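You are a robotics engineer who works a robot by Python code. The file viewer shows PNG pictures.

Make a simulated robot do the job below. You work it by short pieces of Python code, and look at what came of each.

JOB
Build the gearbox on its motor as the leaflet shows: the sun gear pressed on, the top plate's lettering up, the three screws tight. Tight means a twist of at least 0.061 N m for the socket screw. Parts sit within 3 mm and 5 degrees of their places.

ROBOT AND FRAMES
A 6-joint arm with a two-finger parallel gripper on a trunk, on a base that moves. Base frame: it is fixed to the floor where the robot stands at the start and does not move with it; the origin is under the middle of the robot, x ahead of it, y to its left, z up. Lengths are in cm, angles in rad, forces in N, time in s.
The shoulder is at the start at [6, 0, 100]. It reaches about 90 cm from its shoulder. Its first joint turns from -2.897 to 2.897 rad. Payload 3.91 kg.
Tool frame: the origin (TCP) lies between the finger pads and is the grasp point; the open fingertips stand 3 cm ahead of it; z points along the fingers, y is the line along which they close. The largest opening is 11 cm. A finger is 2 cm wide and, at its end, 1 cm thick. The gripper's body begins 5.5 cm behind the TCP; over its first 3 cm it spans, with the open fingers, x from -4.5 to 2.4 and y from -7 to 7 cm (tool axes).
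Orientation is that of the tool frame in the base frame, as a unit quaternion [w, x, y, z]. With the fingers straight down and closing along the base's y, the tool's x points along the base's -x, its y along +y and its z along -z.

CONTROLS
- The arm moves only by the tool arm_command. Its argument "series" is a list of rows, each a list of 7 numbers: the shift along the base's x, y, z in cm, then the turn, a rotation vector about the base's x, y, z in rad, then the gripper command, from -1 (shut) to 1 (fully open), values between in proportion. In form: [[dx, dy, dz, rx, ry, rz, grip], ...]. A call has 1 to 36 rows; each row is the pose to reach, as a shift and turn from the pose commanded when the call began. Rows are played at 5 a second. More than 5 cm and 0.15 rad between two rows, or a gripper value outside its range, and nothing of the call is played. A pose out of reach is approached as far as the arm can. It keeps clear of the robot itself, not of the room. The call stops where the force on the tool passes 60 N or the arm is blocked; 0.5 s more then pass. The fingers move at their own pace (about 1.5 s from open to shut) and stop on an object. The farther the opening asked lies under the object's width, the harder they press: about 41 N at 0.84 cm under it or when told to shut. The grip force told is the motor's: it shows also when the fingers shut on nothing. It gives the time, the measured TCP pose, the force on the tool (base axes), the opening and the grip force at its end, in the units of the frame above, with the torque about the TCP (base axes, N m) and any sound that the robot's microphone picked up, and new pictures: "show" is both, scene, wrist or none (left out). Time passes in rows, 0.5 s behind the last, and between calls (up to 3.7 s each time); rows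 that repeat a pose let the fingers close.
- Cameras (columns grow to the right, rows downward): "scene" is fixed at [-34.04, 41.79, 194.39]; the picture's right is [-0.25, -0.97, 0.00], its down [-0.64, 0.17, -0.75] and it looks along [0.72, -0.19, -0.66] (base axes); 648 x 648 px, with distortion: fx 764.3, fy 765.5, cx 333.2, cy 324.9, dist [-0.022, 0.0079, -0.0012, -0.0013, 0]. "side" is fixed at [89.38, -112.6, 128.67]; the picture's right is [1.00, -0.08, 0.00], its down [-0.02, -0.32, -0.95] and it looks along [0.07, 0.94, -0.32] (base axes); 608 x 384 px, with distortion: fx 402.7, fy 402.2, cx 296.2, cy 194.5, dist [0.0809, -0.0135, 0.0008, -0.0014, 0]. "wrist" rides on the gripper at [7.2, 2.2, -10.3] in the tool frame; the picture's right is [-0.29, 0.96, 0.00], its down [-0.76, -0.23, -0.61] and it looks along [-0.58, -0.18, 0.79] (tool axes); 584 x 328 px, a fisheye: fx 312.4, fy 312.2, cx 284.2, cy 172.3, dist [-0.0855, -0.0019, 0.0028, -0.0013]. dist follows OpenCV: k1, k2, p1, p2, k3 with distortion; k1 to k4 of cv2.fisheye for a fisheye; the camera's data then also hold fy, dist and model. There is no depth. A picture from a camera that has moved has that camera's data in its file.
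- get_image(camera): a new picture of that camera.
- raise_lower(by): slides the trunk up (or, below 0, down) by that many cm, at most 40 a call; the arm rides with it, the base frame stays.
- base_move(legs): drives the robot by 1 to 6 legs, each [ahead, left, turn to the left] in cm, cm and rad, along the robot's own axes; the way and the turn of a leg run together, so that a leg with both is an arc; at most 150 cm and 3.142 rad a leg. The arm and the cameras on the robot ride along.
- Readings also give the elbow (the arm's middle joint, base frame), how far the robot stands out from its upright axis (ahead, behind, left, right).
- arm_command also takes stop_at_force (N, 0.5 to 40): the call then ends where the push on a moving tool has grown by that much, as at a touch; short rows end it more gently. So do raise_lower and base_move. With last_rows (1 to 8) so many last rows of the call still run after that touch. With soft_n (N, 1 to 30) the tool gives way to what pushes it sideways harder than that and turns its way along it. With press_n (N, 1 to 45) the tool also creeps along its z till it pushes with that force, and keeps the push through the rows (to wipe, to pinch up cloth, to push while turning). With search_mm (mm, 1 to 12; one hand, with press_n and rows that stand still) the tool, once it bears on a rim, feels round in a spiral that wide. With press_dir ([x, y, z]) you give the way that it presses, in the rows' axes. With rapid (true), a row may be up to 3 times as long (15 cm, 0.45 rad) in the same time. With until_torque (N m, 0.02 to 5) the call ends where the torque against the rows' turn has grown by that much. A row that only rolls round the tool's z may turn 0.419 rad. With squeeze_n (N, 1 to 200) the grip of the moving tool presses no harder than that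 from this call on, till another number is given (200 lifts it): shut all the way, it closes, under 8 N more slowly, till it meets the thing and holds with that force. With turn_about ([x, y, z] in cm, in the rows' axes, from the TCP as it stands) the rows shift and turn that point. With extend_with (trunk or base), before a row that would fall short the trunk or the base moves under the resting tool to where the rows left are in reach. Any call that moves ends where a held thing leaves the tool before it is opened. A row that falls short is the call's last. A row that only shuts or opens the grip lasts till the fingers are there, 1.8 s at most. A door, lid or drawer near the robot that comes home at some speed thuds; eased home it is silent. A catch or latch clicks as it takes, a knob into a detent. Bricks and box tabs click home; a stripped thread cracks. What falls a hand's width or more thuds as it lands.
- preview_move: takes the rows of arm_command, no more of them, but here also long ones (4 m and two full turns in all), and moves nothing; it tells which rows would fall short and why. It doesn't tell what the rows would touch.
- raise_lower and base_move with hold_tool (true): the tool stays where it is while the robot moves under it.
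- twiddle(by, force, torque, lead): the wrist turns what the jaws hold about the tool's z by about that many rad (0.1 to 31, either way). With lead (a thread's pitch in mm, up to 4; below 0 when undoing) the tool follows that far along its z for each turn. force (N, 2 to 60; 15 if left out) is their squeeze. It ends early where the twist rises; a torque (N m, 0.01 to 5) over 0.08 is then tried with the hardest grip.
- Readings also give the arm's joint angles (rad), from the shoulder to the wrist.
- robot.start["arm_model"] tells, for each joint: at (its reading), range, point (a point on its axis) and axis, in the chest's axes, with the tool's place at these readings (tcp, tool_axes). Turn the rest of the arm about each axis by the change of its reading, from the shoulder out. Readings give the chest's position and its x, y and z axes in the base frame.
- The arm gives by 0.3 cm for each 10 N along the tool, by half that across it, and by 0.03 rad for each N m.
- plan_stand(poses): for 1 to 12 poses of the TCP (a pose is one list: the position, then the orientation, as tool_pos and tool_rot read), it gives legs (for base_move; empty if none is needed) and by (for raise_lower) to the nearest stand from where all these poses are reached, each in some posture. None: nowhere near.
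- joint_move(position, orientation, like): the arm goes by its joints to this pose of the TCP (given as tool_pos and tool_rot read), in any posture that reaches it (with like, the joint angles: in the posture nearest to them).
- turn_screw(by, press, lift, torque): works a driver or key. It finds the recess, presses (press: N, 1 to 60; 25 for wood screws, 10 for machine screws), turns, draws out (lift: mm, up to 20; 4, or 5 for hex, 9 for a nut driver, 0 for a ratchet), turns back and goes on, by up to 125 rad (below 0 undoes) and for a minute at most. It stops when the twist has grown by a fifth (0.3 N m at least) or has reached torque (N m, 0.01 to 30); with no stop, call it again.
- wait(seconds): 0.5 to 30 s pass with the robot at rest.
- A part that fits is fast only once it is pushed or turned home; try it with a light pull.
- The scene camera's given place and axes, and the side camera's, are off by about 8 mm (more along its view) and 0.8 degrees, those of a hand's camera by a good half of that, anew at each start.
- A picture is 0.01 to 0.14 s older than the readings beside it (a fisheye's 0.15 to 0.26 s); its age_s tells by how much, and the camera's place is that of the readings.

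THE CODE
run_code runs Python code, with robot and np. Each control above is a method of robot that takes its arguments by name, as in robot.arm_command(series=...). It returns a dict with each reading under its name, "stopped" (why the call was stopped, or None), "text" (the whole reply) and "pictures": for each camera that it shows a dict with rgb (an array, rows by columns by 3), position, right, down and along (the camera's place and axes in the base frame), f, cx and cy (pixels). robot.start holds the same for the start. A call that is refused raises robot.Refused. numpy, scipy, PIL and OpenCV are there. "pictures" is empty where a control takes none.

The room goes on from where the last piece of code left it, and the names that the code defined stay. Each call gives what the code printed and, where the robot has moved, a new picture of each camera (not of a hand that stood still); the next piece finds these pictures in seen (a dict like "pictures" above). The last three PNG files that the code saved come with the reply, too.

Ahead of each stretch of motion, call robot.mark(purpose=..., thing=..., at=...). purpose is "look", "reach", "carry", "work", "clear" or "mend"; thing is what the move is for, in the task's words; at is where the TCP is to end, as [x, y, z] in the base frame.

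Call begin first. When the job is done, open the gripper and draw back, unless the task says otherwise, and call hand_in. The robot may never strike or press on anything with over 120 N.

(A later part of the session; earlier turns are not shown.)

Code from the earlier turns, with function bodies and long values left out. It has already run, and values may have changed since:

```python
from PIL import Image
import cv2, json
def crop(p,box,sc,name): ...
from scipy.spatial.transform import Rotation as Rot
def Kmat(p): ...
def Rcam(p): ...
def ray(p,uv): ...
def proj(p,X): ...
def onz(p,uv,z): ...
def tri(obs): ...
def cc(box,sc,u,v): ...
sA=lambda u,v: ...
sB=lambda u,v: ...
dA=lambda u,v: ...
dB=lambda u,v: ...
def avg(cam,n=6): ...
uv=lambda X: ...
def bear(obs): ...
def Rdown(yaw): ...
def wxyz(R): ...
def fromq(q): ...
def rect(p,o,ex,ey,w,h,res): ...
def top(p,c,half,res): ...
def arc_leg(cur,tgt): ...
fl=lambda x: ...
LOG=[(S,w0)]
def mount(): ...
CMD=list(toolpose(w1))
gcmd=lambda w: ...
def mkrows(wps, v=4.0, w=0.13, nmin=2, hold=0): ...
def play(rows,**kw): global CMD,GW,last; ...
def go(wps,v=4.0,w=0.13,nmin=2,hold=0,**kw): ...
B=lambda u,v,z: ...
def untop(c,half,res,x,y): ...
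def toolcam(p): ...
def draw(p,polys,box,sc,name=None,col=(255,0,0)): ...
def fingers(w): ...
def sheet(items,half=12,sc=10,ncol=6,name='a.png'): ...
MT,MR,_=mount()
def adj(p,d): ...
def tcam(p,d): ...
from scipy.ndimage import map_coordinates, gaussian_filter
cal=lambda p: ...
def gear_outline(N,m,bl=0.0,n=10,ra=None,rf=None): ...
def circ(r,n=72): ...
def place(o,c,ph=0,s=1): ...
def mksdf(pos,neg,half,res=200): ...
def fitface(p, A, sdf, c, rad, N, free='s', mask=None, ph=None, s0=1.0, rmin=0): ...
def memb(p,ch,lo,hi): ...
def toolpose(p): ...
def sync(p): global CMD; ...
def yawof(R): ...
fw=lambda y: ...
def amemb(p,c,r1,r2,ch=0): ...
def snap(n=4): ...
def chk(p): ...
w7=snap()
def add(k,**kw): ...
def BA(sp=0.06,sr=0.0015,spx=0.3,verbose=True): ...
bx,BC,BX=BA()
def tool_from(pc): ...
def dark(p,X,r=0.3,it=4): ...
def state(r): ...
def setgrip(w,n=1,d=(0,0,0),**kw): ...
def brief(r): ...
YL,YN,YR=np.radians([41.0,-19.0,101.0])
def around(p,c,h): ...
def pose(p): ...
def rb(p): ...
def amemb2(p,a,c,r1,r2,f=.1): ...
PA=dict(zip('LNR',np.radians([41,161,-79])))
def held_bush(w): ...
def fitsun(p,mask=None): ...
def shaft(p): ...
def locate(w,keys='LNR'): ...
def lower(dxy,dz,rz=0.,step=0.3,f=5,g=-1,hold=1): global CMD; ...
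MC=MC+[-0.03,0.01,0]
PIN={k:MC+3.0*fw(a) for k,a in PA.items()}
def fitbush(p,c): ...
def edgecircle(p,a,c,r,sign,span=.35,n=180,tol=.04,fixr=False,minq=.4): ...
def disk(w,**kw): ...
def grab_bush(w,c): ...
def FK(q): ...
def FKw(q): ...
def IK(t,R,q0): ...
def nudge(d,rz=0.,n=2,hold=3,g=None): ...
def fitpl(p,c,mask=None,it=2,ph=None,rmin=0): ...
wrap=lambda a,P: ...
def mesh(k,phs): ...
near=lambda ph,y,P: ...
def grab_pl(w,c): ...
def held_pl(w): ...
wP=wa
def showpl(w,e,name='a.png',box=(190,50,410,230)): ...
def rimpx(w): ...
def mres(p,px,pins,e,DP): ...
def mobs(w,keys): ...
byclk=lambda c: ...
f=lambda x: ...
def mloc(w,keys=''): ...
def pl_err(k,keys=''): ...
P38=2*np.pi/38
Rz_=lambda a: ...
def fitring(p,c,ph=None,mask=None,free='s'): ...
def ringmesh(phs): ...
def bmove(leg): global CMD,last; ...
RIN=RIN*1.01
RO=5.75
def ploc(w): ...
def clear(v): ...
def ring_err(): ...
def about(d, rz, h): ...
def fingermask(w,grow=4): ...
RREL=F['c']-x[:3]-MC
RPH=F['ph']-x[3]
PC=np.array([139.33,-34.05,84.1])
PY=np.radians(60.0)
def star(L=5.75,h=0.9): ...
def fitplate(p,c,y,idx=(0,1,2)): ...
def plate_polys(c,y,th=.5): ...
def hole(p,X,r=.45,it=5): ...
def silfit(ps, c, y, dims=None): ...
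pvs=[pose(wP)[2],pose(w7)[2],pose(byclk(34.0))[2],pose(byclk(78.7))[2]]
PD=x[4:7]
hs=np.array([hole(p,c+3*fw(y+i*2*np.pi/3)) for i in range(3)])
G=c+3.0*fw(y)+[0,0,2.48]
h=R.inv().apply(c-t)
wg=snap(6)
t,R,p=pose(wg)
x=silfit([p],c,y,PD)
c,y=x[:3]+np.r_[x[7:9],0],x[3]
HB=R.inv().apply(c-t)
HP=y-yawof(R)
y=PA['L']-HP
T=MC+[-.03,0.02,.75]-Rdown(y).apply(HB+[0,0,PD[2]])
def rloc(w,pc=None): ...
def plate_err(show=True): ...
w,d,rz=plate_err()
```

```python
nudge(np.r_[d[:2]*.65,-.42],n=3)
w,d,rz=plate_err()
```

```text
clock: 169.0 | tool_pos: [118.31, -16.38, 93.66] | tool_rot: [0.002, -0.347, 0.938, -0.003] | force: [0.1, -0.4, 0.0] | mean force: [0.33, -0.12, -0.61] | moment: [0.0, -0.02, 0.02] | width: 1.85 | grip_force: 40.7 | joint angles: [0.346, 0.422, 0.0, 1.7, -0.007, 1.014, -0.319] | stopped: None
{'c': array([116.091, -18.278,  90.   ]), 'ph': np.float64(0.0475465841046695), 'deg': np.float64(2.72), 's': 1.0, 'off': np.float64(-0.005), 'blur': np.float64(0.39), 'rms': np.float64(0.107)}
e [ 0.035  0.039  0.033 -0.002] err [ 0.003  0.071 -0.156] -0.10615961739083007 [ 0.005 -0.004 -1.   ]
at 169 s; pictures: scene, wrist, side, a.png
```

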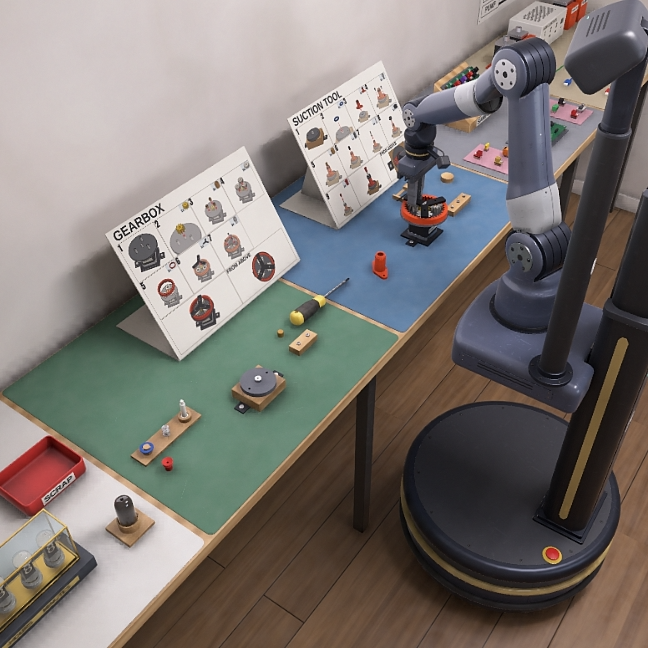

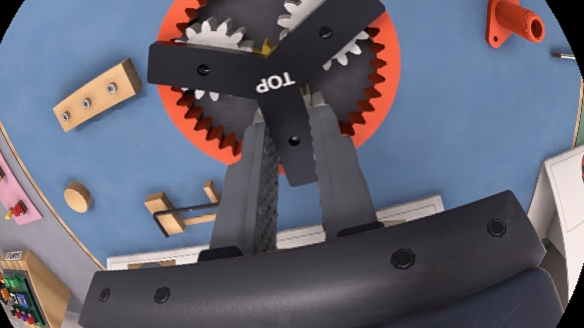

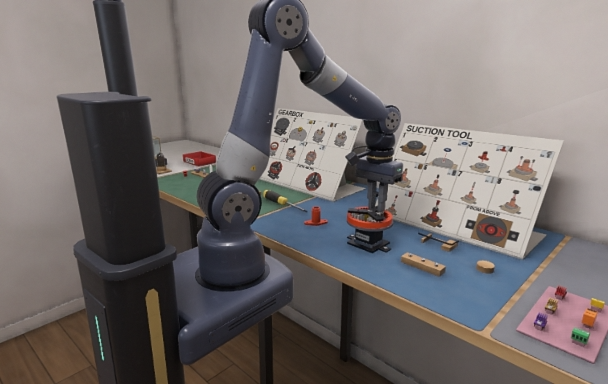

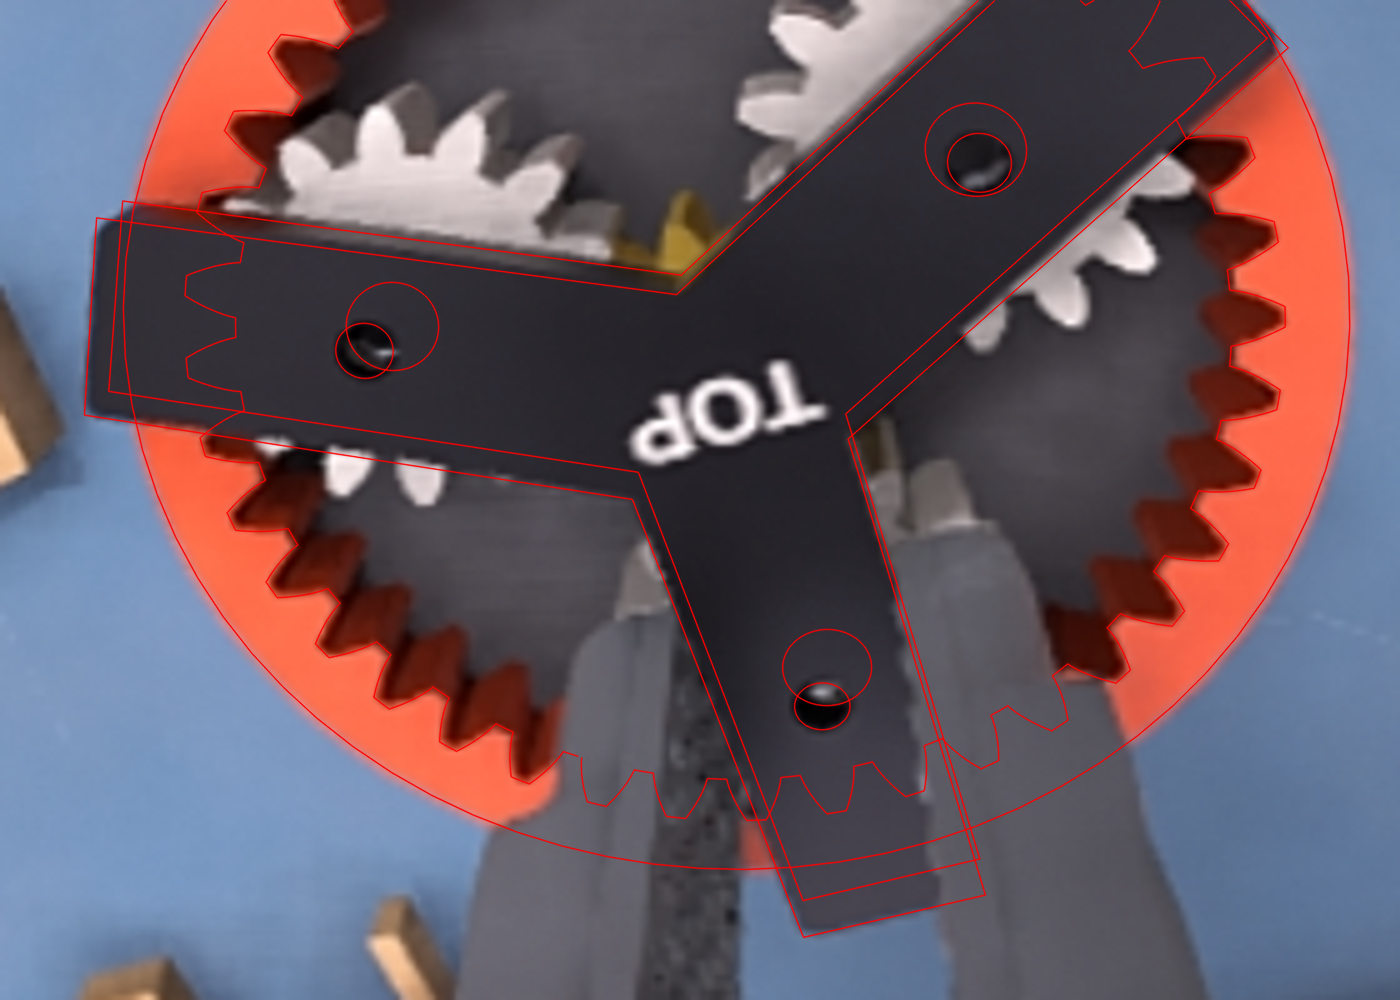

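```python
r=lower([0.0,0.035],0.62,step=.1,f=3,hold=3)
w,d,rz=plate_err()
crop(avg('side'),(335,190,405,240),14,'b.png')
```

```text
clock: 170.6 | tool_pos: [118.19, -16.41, 93.5] | tool_rot: [0.003, -0.348, 0.938, -0.004] | force: [1.9, 0.7, -0.5] | moment: [-0.02, -0.08, -0.04] | width: 1.85 | grip_force: 41.3 | joint angles: [0.346, 0.426, 0.0, 1.707, -0.007, 1.004, -0.318] | stopped in row 6: the force on the tool changed by as much as was asked; the commanded pose now lies on the row's line, as far along as the tool got | stopped: stopped in row 6: the force on the tool changed by as much as was asked; the commanded pose now lies on the row's line, as far along as the tool got
{'c': array([116.021, -18.301,  90.023]), 'ph': np.float64(0.0486291861147642), 'deg': np.float64(2.79), 's': 1.0, 'off': np.float64(-0.002), 'blur': np.float64(0.38), 'rms': np.float64(0.101)}
e [-0.036  0.017  0.056 -0.001] err [0.018 0.05  0.122] -0.07239298619400587 [ 0.008 -0.005 -1.   ]
at 171 s; pictures: scene, wrist, side, a.png, b.png
```

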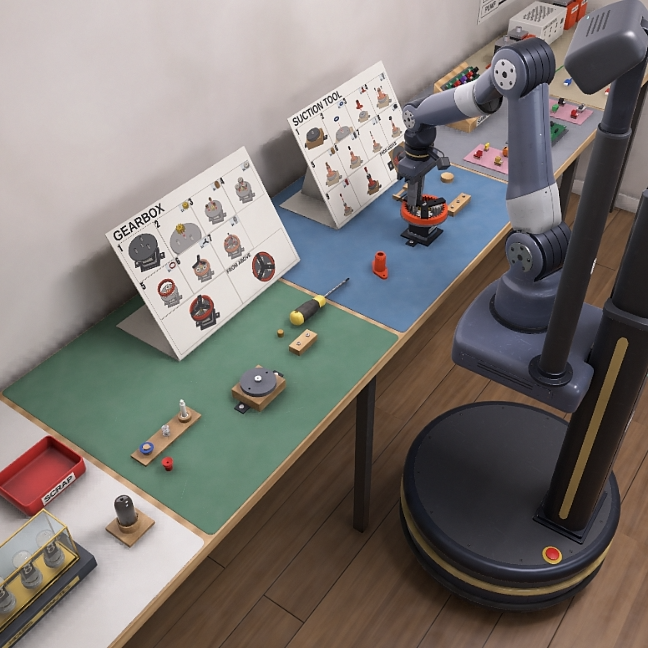

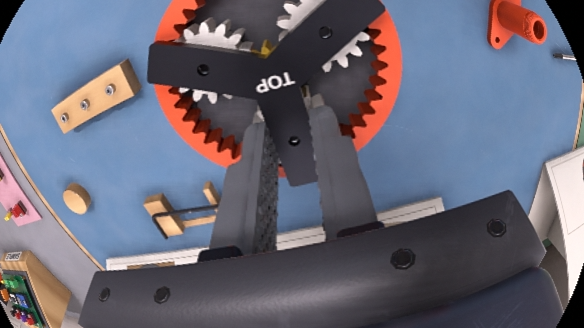

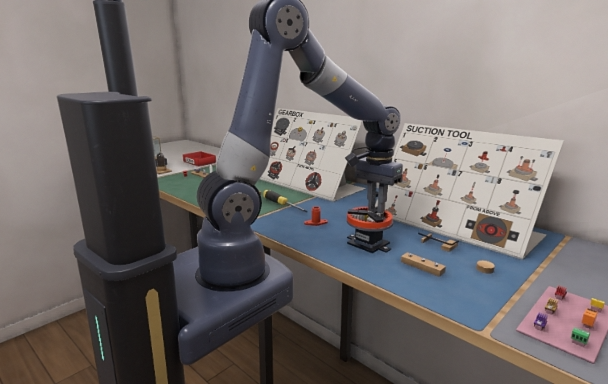

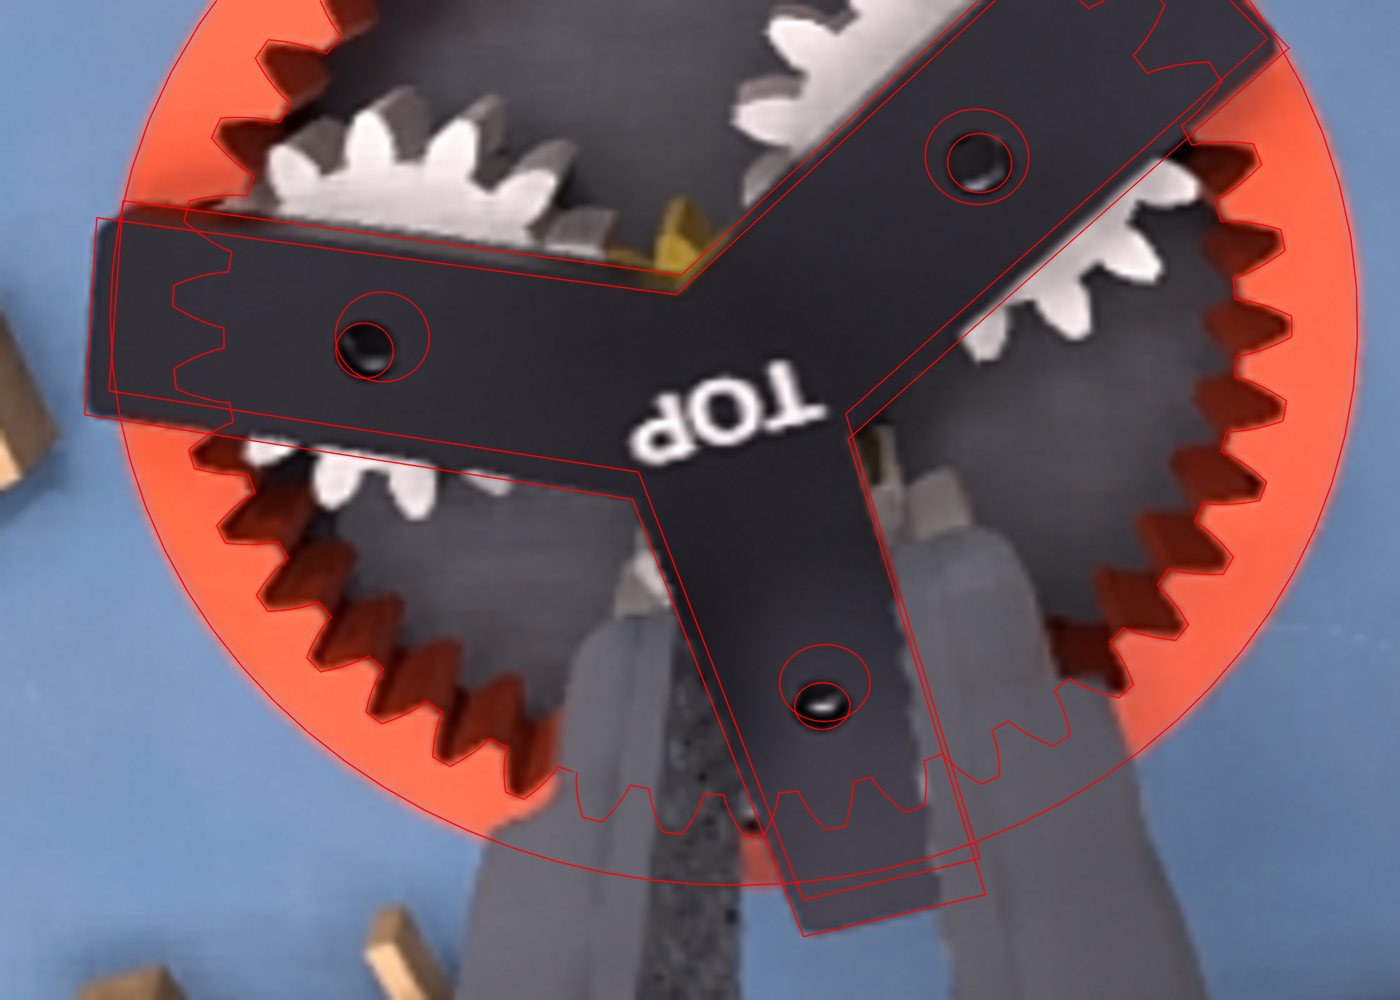

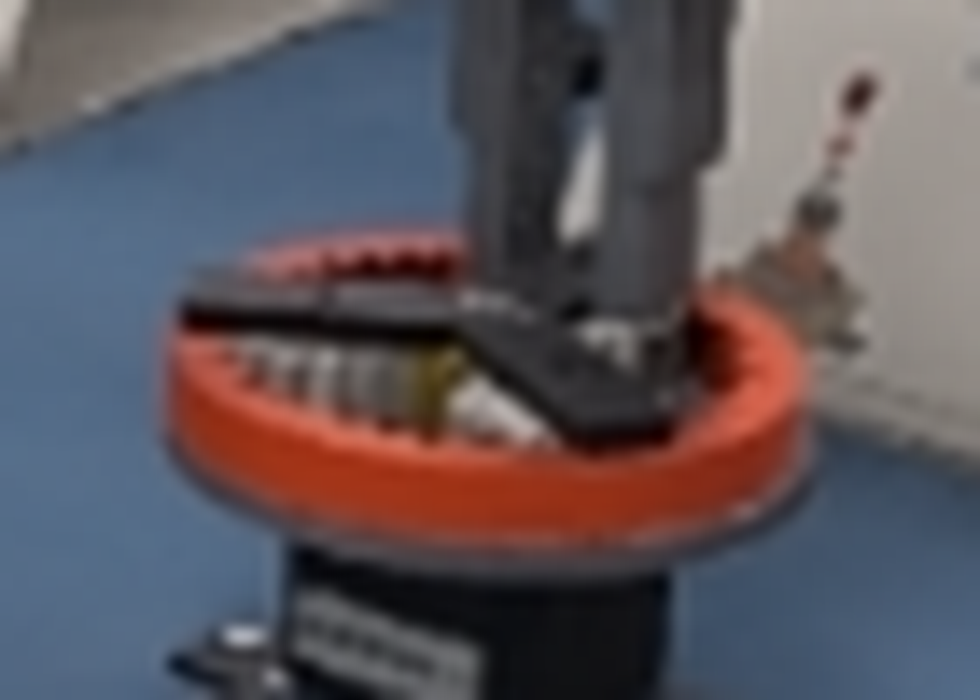

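```python
r=lower([0.04,0.03],0.55,step=.1,f=7,hold=3)
w,d,rz=plate_err()
```

```text
clock: 172.1 | tool_pos: [118.22, -16.39, 93.45] | tool_rot: [0.001, -0.348, 0.938, -0.003] | force: [0.3, -0.5, 1.7] | moment: [-0.01, 0.02, 0.02] | width: 1.85 | grip_force: 40.7 | joint angles: [0.346, 0.429, 0.0, 1.703, -0.007, 1.007, -0.318] | stopped in row 5: the force on the tool changed by as much as was asked; the commanded pose now lies on the row's line, as far along as the tool got | stopped: stopped in row 5: the force on the tool changed by as much as was asked; the commanded pose now lies on the row's line, as far along as the tool got
{'c': array([116.073, -18.252,  90.069]), 'ph': np.float64(0.04905547091685841), 'deg': np.float64(2.81), 's': 1.0, 'off': np.float64(-0.003), 'blur': np.float64(0.38), 'rms': np.float64(0.099)}
e [ 0.016  0.065  0.102 -0.   ] err [0.013 0.046 0.149] -0.07411821581845275 [ 0.004 -0.005 -1.   ]
at 172 s; pictures: scene, wrist, side, a.png
```

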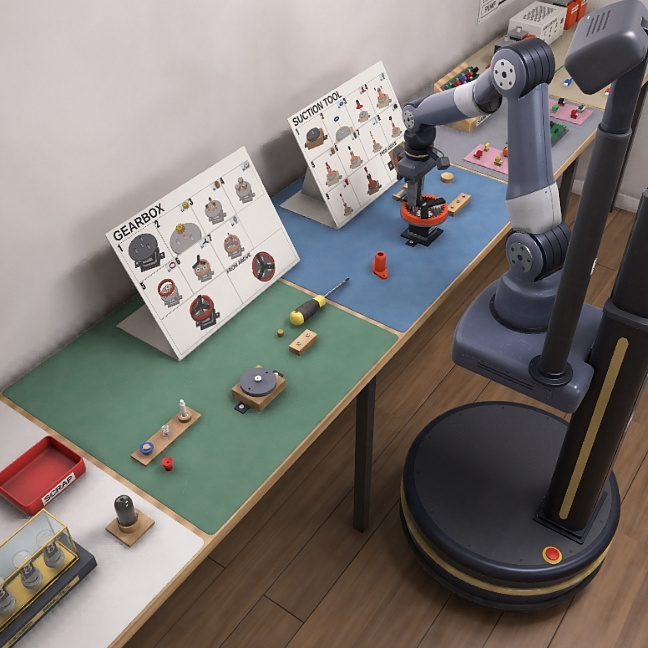

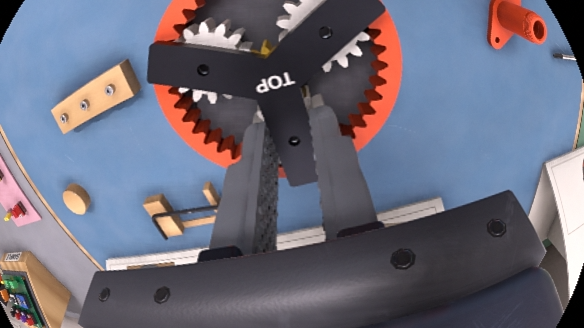

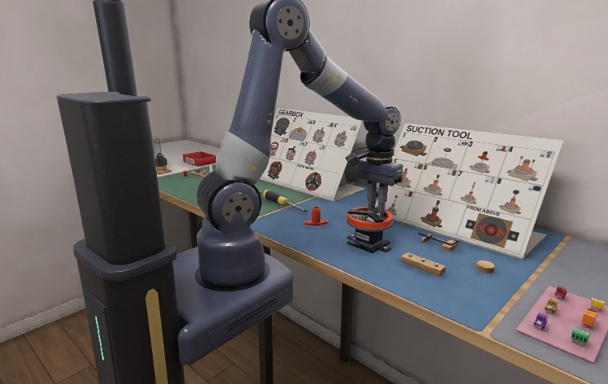

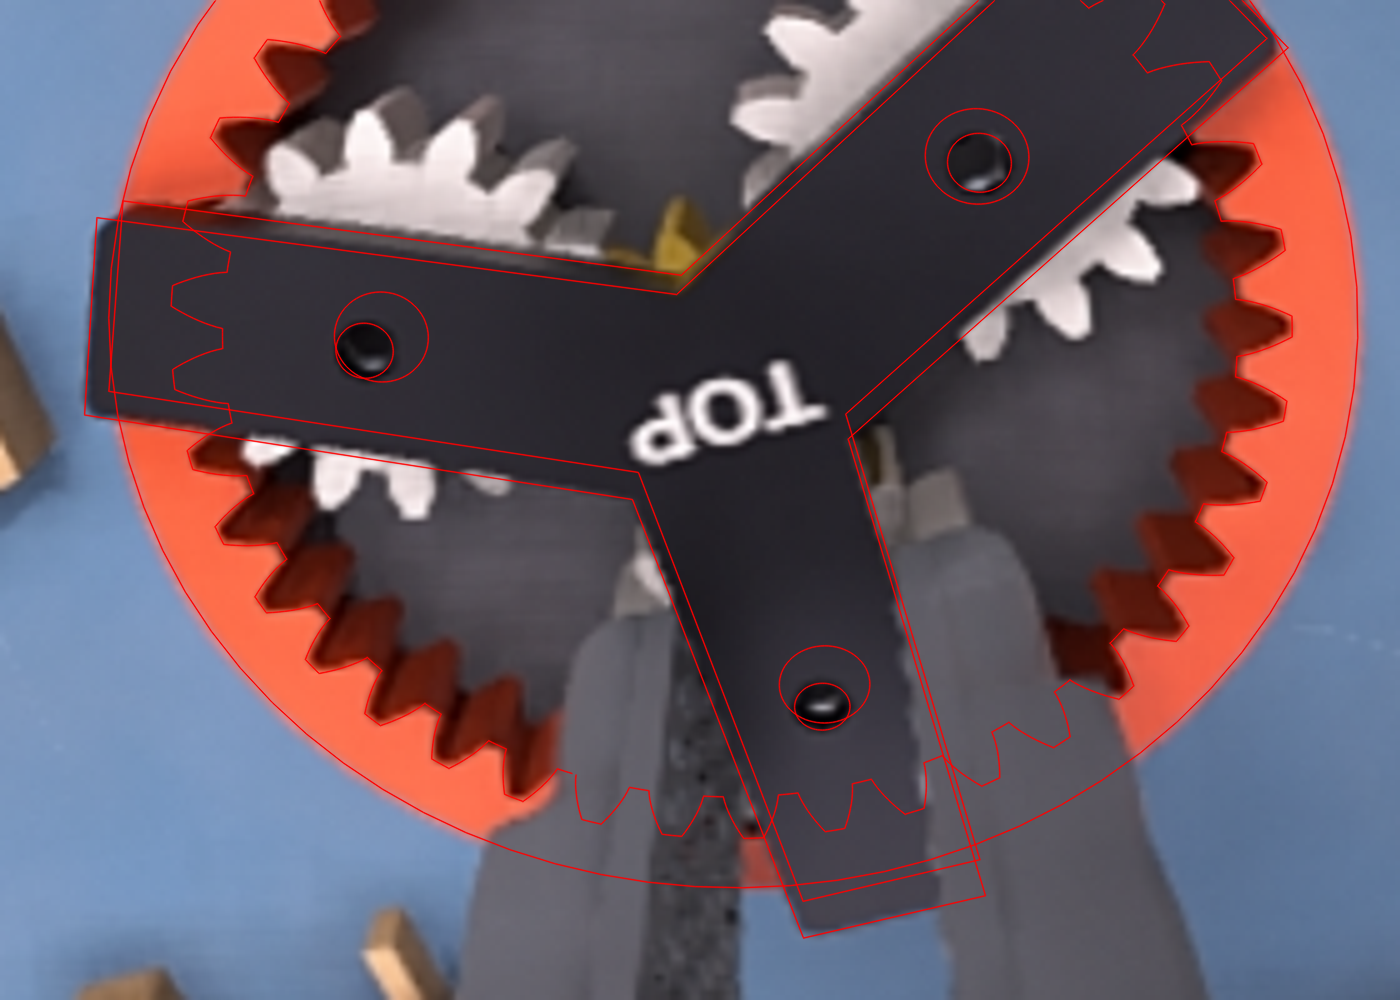

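```python
def holeview(p,X,hs=(0,.3,.4),gain=4):
    q=dict(p);q['rgb']=np.clip(p['rgb'].astype(float)*gain,0,255).astype(np.uint8);box=around(p,X,11)
    im=draw(q,[],box,20)
    for h_,col in zip(hs,((255,0,0),(0,255,0),(255,255,0))):
        z=(proj(p,place(circ(.25),X-[0,0,h_]))-box[:2]+.5)*20-.5;cv2.polylines(im,[np.round(z).astype(np.int32)],False,col,1)
    return im
rows_=[]
for ww in(wg,w):
    t,R,p=pose(ww);c=t+R.apply(HB);y=yawof(R)+HP;rows_.append(np.hstack([holeview(p,c+3*fw(y+i*2*np.pi/3)) for i in range(3)]))
Image.fromarray(np.vstack(rows_)).save('a.png')
```

```text
at 172 s; pictures: a.png
```

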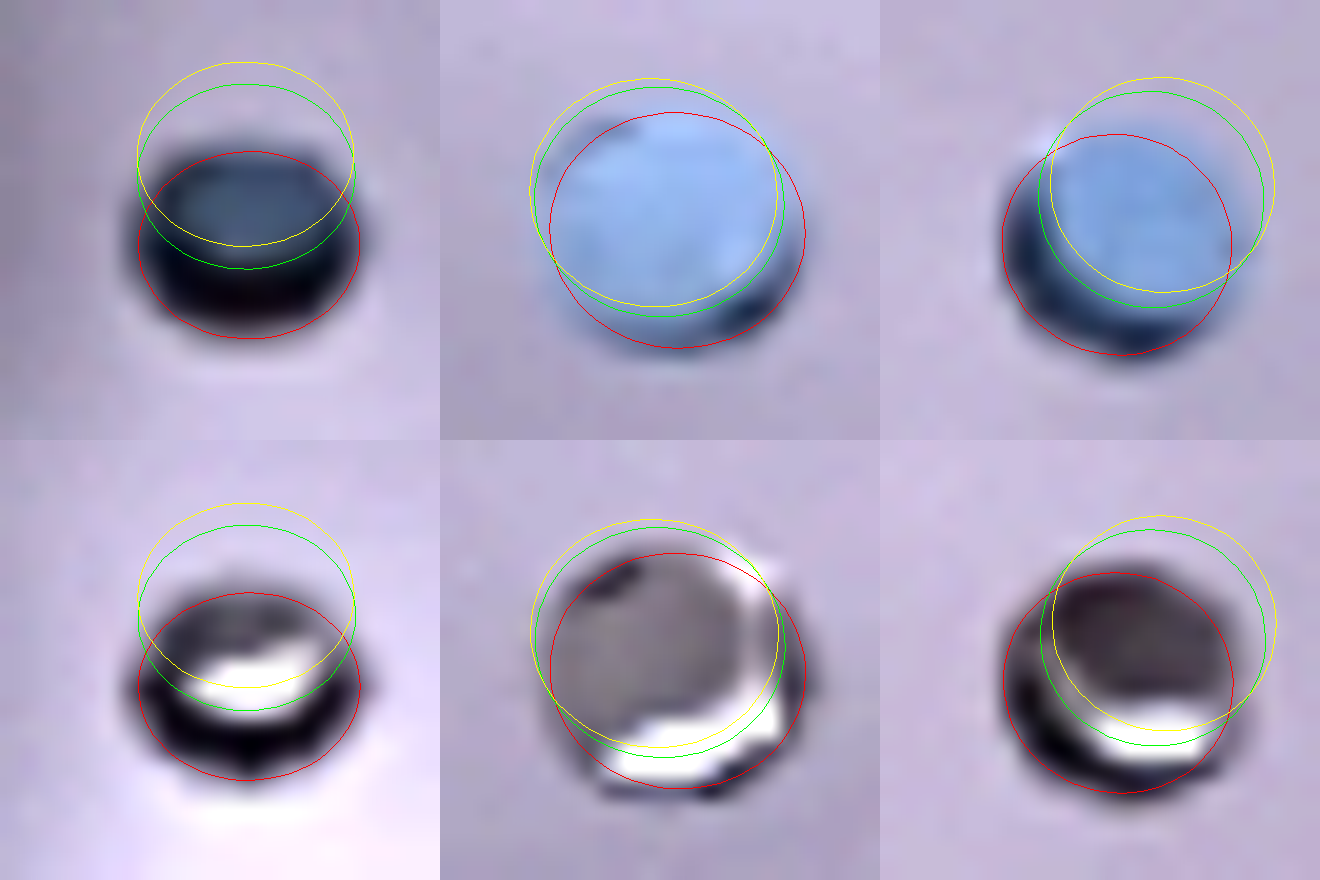

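```python
CMD[1]=Rot.from_rotvec([-0.003,-0.003,0])*CMD[1]
robot.mark(purpose='clear',thing='top plate',at=fl(CMD[0]+[0,0,2.5]))
setgrip(2.6)
go([(CMD[0]+[0,0,2.5],Rdown(yawof(CMD[1])),None)],v=2,hold=3)
wr2=snap(6);chk(wr2);t,R,p=pose(wr2)
x=silfit([p],MC+[0,0,.44],PA['L'],PD);pc=(x[:3]+np.r_[x[7:9],0],x[3]);xr=rloc(wr2,pc);print(xr,pc[0]-MC-xr[:3],np.degrees(pc[1]-xr[3]))
hs=np.array([hole(p,pc[0]+3*fw(pc[1]+i*2*np.pi/3)) for i in range(3)]);print(hs.mean(0)-pc[0],np.linalg.norm(hs-hs.mean(0),axis=1))
draw(p,plate_polys(*pc,PD[2])+[place(RIN,MC+RREL+xr[:3],RPH+xr[3])],(160,0,400,170),5.5,'a.png');
ps=[pose(ww)[2] for ww in(wr2,wP,byclk(106.1),byclk(78.7))]
Image.fromarray(np.vstack([np.hstack([top(q,BX['scr2'],5.5,60) for q in ps[i:i+2]]) for i in(0,2)])).save('b.png')
```

```text
clock: 172.8 | tool_pos: [118.18, -16.38, 93.46] | tool_rot: [0.0, -0.348, 0.938, -0.003] | force: [0.4, 0.7, -0.3] | mean force: [0.08, -0.32, 0.05] | moment: [-0.01, -0.02, -0.02] | width: 2.64 | grip_force: 0.1 | joint angles: [0.344, 0.428, 0.0, 1.703, -0.007, 1.009, -0.318] | stopped: None
clock: 173.9 | tool_pos: [118.22, -16.34, 95.93] | tool_rot: [0.003, -0.348, 0.938, 0.0] | force: [0.6, 0.2, -0.2] | mean force: [-0.53, -0.14, 0.09] | moment: [-0.01, 0.03, 0.01] | width: 2.64 | grip_force: 0.1 | joint angles: [0.349, 0.386, 0.0, 1.672, 0.0, 1.077, -0.326] | stopped: None
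cam tool [118.433 -16.324  96.004] -cmd [0.213 0.066 0.054] [ 1.678 -6.576  0.842] | read-cmd [ 0.    0.05 -0.02] [ 2.083 -5.624  0.973]
sil [116.136 -18.241  90.866] 40.9 [5.572 0.941 0.586 0.    0.   ] [57] 0.01
{'c': array([116.064, -18.273,  89.945]), 'ph': np.float64(0.04897369896617479), 'deg': np.float64(2.81), 's': 1.0, 'off': np.float64(-0.004), 'blur': np.float64(0.36), 'rms': np.float64(0.128)}
[ 0.007  0.044 -0.022 -0.   ] [-0.002 -0.036  0.448] 40.922426746039406
[ 0.001 -0.012  0.   ] [2.991 3.001 2.996]
at 174 s; pictures: scene, wrist, side, a.png, b.png
```

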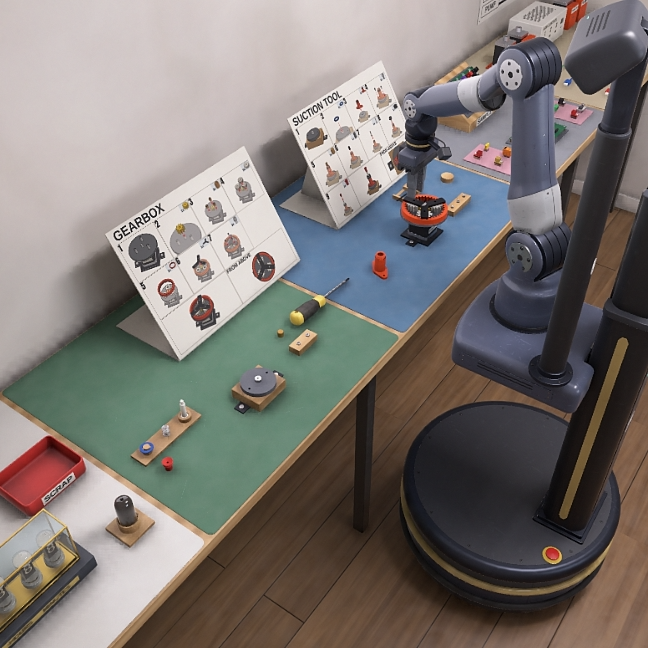

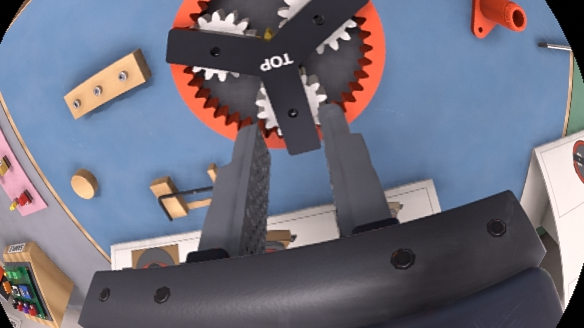

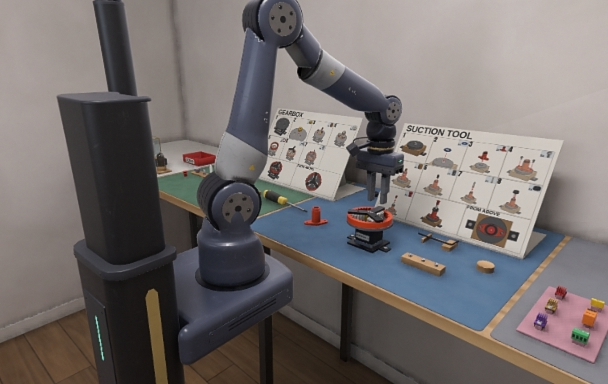

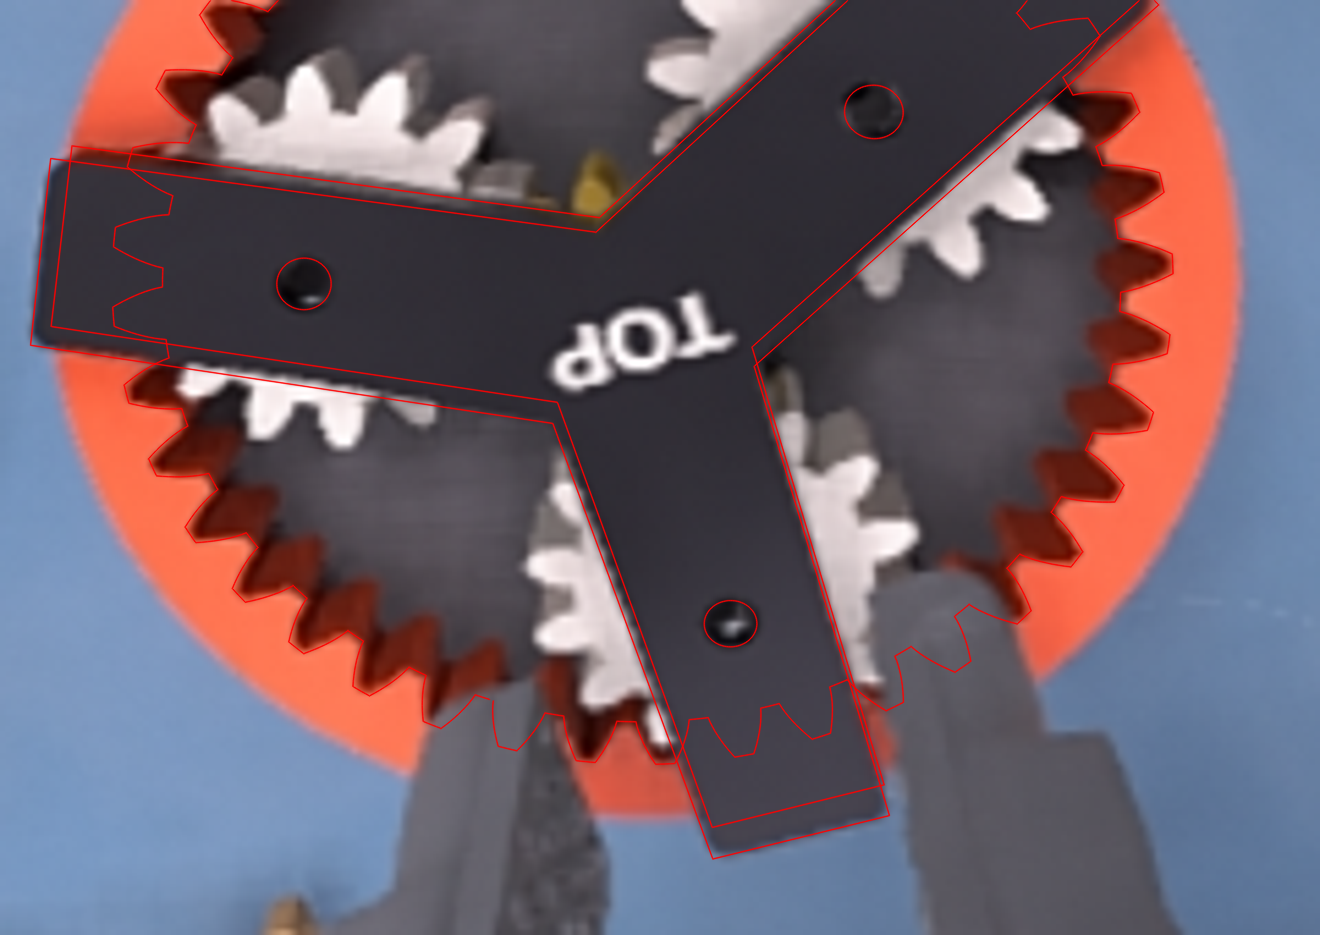

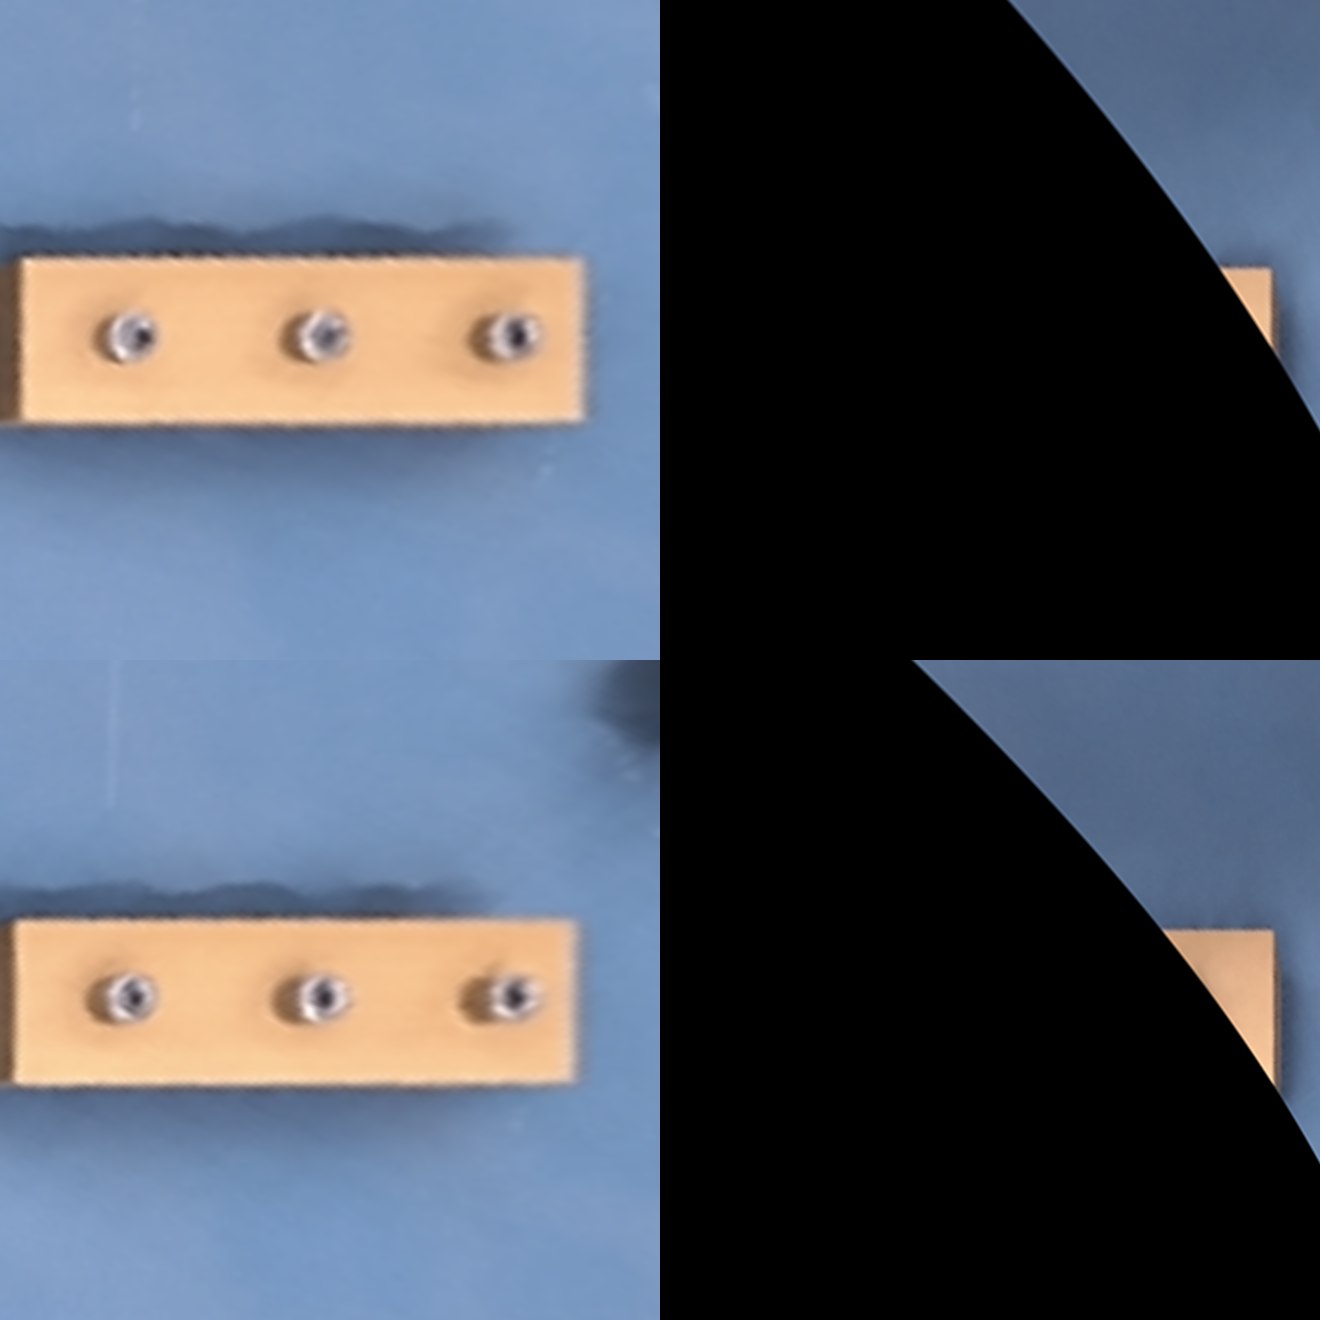

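```python
PREL=pc[0]-MC-xr[:3];PYAW=pc[1]-xr[3]
SCR=[untop(BX['scr2'],5.5,60,a,b) for a,b in((134,337),(326,336),(516,335))];print(SCR)
robot.mark(purpose='reach',thing='first screw',at=fl(SCR[0]+[0,0,2.7]))
H=SCR[0]+[0,0,4.2]
go([(B(76.5,-98,96),None,None),(H+[0,0,3],Rdown(YL),2.0),(H,None,None)],v=3,hold=3)
ws=snap(6);chk(ws);t,R,p=pose(ws)
draw(p,[place(circ(.36),s_) for s_ in SCR],(140,60,360,200),6,'a.png');
draw(p,[],around(p,SCR[0],20),22,'b.png');
```

```text
[array([123.359, -28.905,  84.092]), array([125.467, -31.313,  84.092]), array([127.553, -33.696,  84.092])]
clock: 176.2 | tool_pos: [123.39, -29.04, 88.31] | tool_rot: [0.001, -0.352, 0.936, 0.001] | force: [0.0, 0.2, 0.2] | mean force: [0.32, -0.14, -0.26] | moment: [-0.02, -0.02, 0.02] | width: 1.98 | grip_force: 0.0 | joint angles: [0.684, 0.576, 0.0, 1.669, 0.003, 0.897, -0.672] | stopped: None
cam tool [123.553 -29.131  88.367] -cmd [ 0.194 -0.225  0.076] [ 2.783 -0.854  2.314] | read-cmd [ 0.031 -0.135  0.018] [ 2.574 -1.173  3.829]
at 176 s; pictures: scene, wrist, side, a.png, b.png
```

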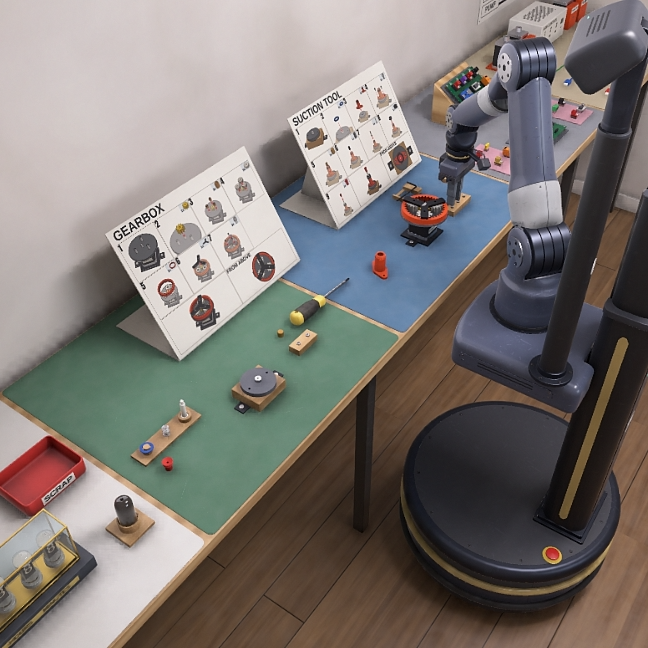

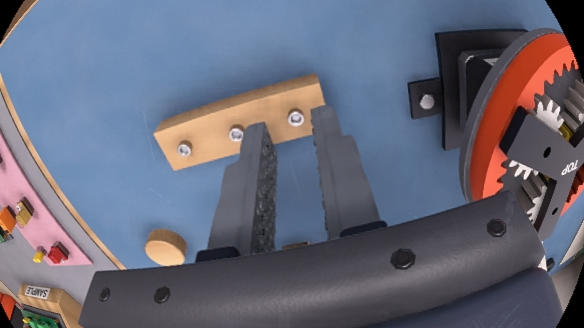

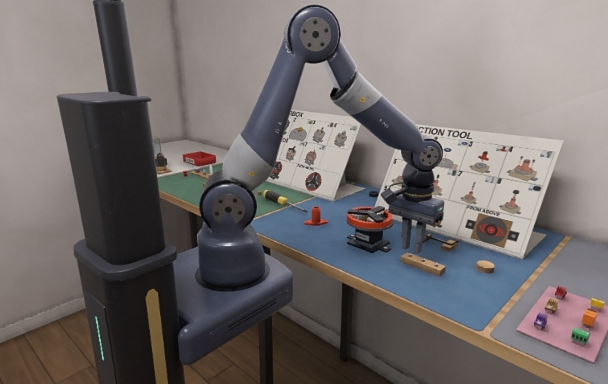

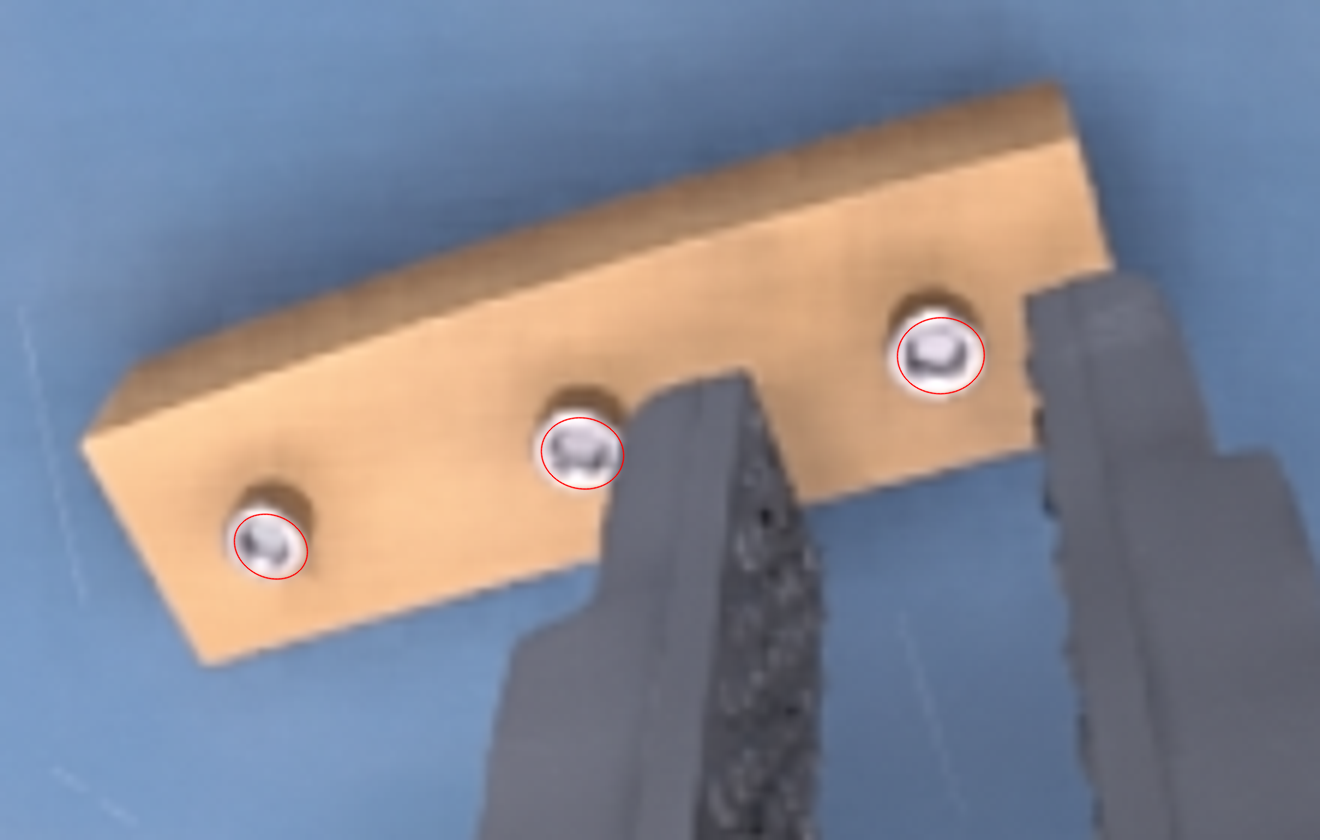

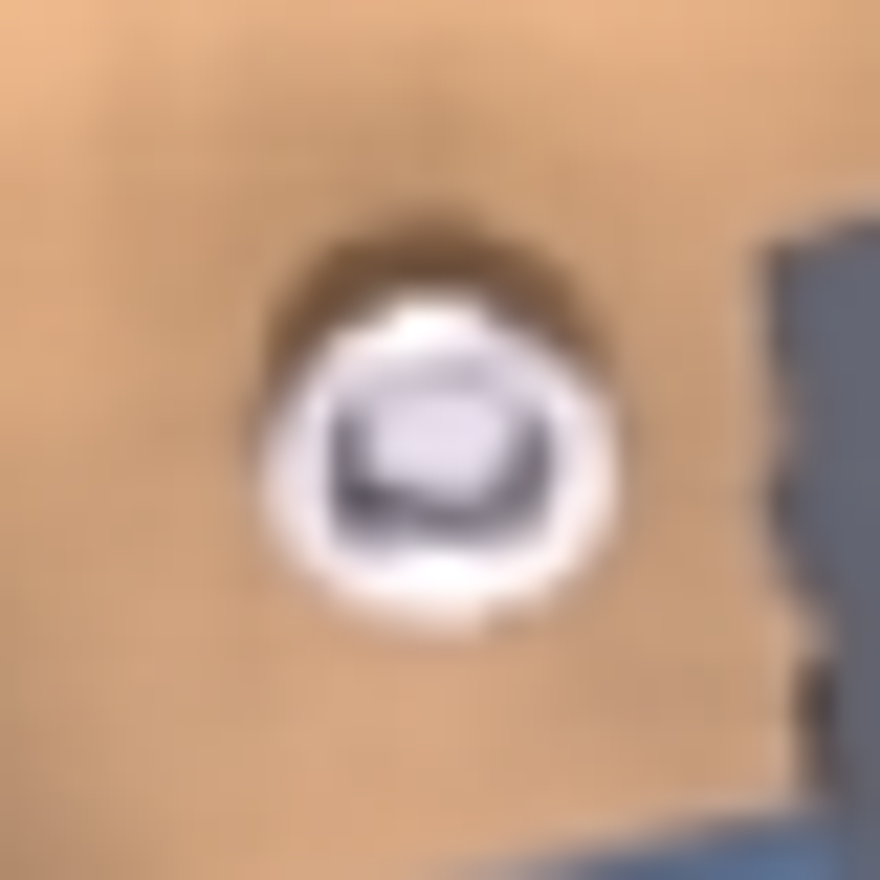

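```python
def head(p,c,r=.39):
    a=p['rgb'].astype(float);a=a[...,2]*.7+a[...,1]*.3;c=np.array(c,float)
    g=np.linspace(-.7,.7,41);gx,gy=np.meshgrid(g,g);k=gx**2+gy**2<.49;o=np.c_[gx[k],gy[k]]
    for _ in range(3):
        v=map_coordinates(a,proj(p,place(o,c))[:,::-1].T,order=1);hi=np.percentile(v,95);lo=np.percentile(v,50);wv=np.clip((v-lo)/(hi-lo)*2-.6,0,1);c[:2]+=wv@o/wv.sum()
    for _ in range(2): o_=edgecircle(p,a,c,r,-1,span=.13,n=48,minq=.3);c=o_[0]
    print('head',o_);return c
p2=pose(wr2)[2];HS=[]
for s_ in SCR:
    a=head(p,s_);X=tri([(p,proj(p,a)),(p2,proj(p2,s_))]);print(X);HS.append(a)
print(np.linalg.norm(HS[0]-HS[2])/2)
for q,q2_ in(((80,443),(584,423)),((206,667),(585,257)),((1078,136),(21,425))):
    print(tri([(p,cc((140,60),6,*q)),(p2,proj(p2,untop(BX['scr2'],5.5,60,*q2_)))]))
print(mount()[0],MT,(mount()[1]*MR.inv()).as_rotvec(),len(LOG))
c=HS[0];print(R.inv().apply(c-t))
draw(p,[place(circ(.4),c),place(circ(.4),c-[0,0,.45])],around(p,SCR[0],20),22,'b.png');
```

```text
head (array([123.367, -28.943,  84.092]), np.float64(0.392), 47, np.float64(0.016))
(array([123.391, -28.929,  84.036]), [array([ 0., -0.]), array([-0.,  0.])])
head (array([125.456, -31.362,  84.092]), np.float64(0.383), 48, np.float64(0.014))
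(array([125.512, -31.356,  84.011]), [array([-0. ,  0.1]), array([ 0. , -0.1])])
head (array([127.535, -33.755,  84.092]), np.float64(0.381), 42, np.float64(0.011))
(array([127.627, -33.766,  83.982]), [array([-0. ,  0.1]), array([ 0. , -0.1])])
3.182762364957031
(array([127.519, -35.857,  83.627]), [array([-0.,  0.]), array([ 0., -0.])])
(array([129.707, -34.057,  83.561]), [array([-0.1,  0.2]), array([ 0.1, -0.1])])
(array([121.244, -28.646,  83.596]), [array([ 0.1, -0.2]), array([-0. ,  0.1])])
[  7.138   2.261 -10.217] [  7.182   2.302 -10.227] [ 0.  0. -0.] 73
[-0.004  0.17   4.247]
at 176 s; pictures: b.png
```

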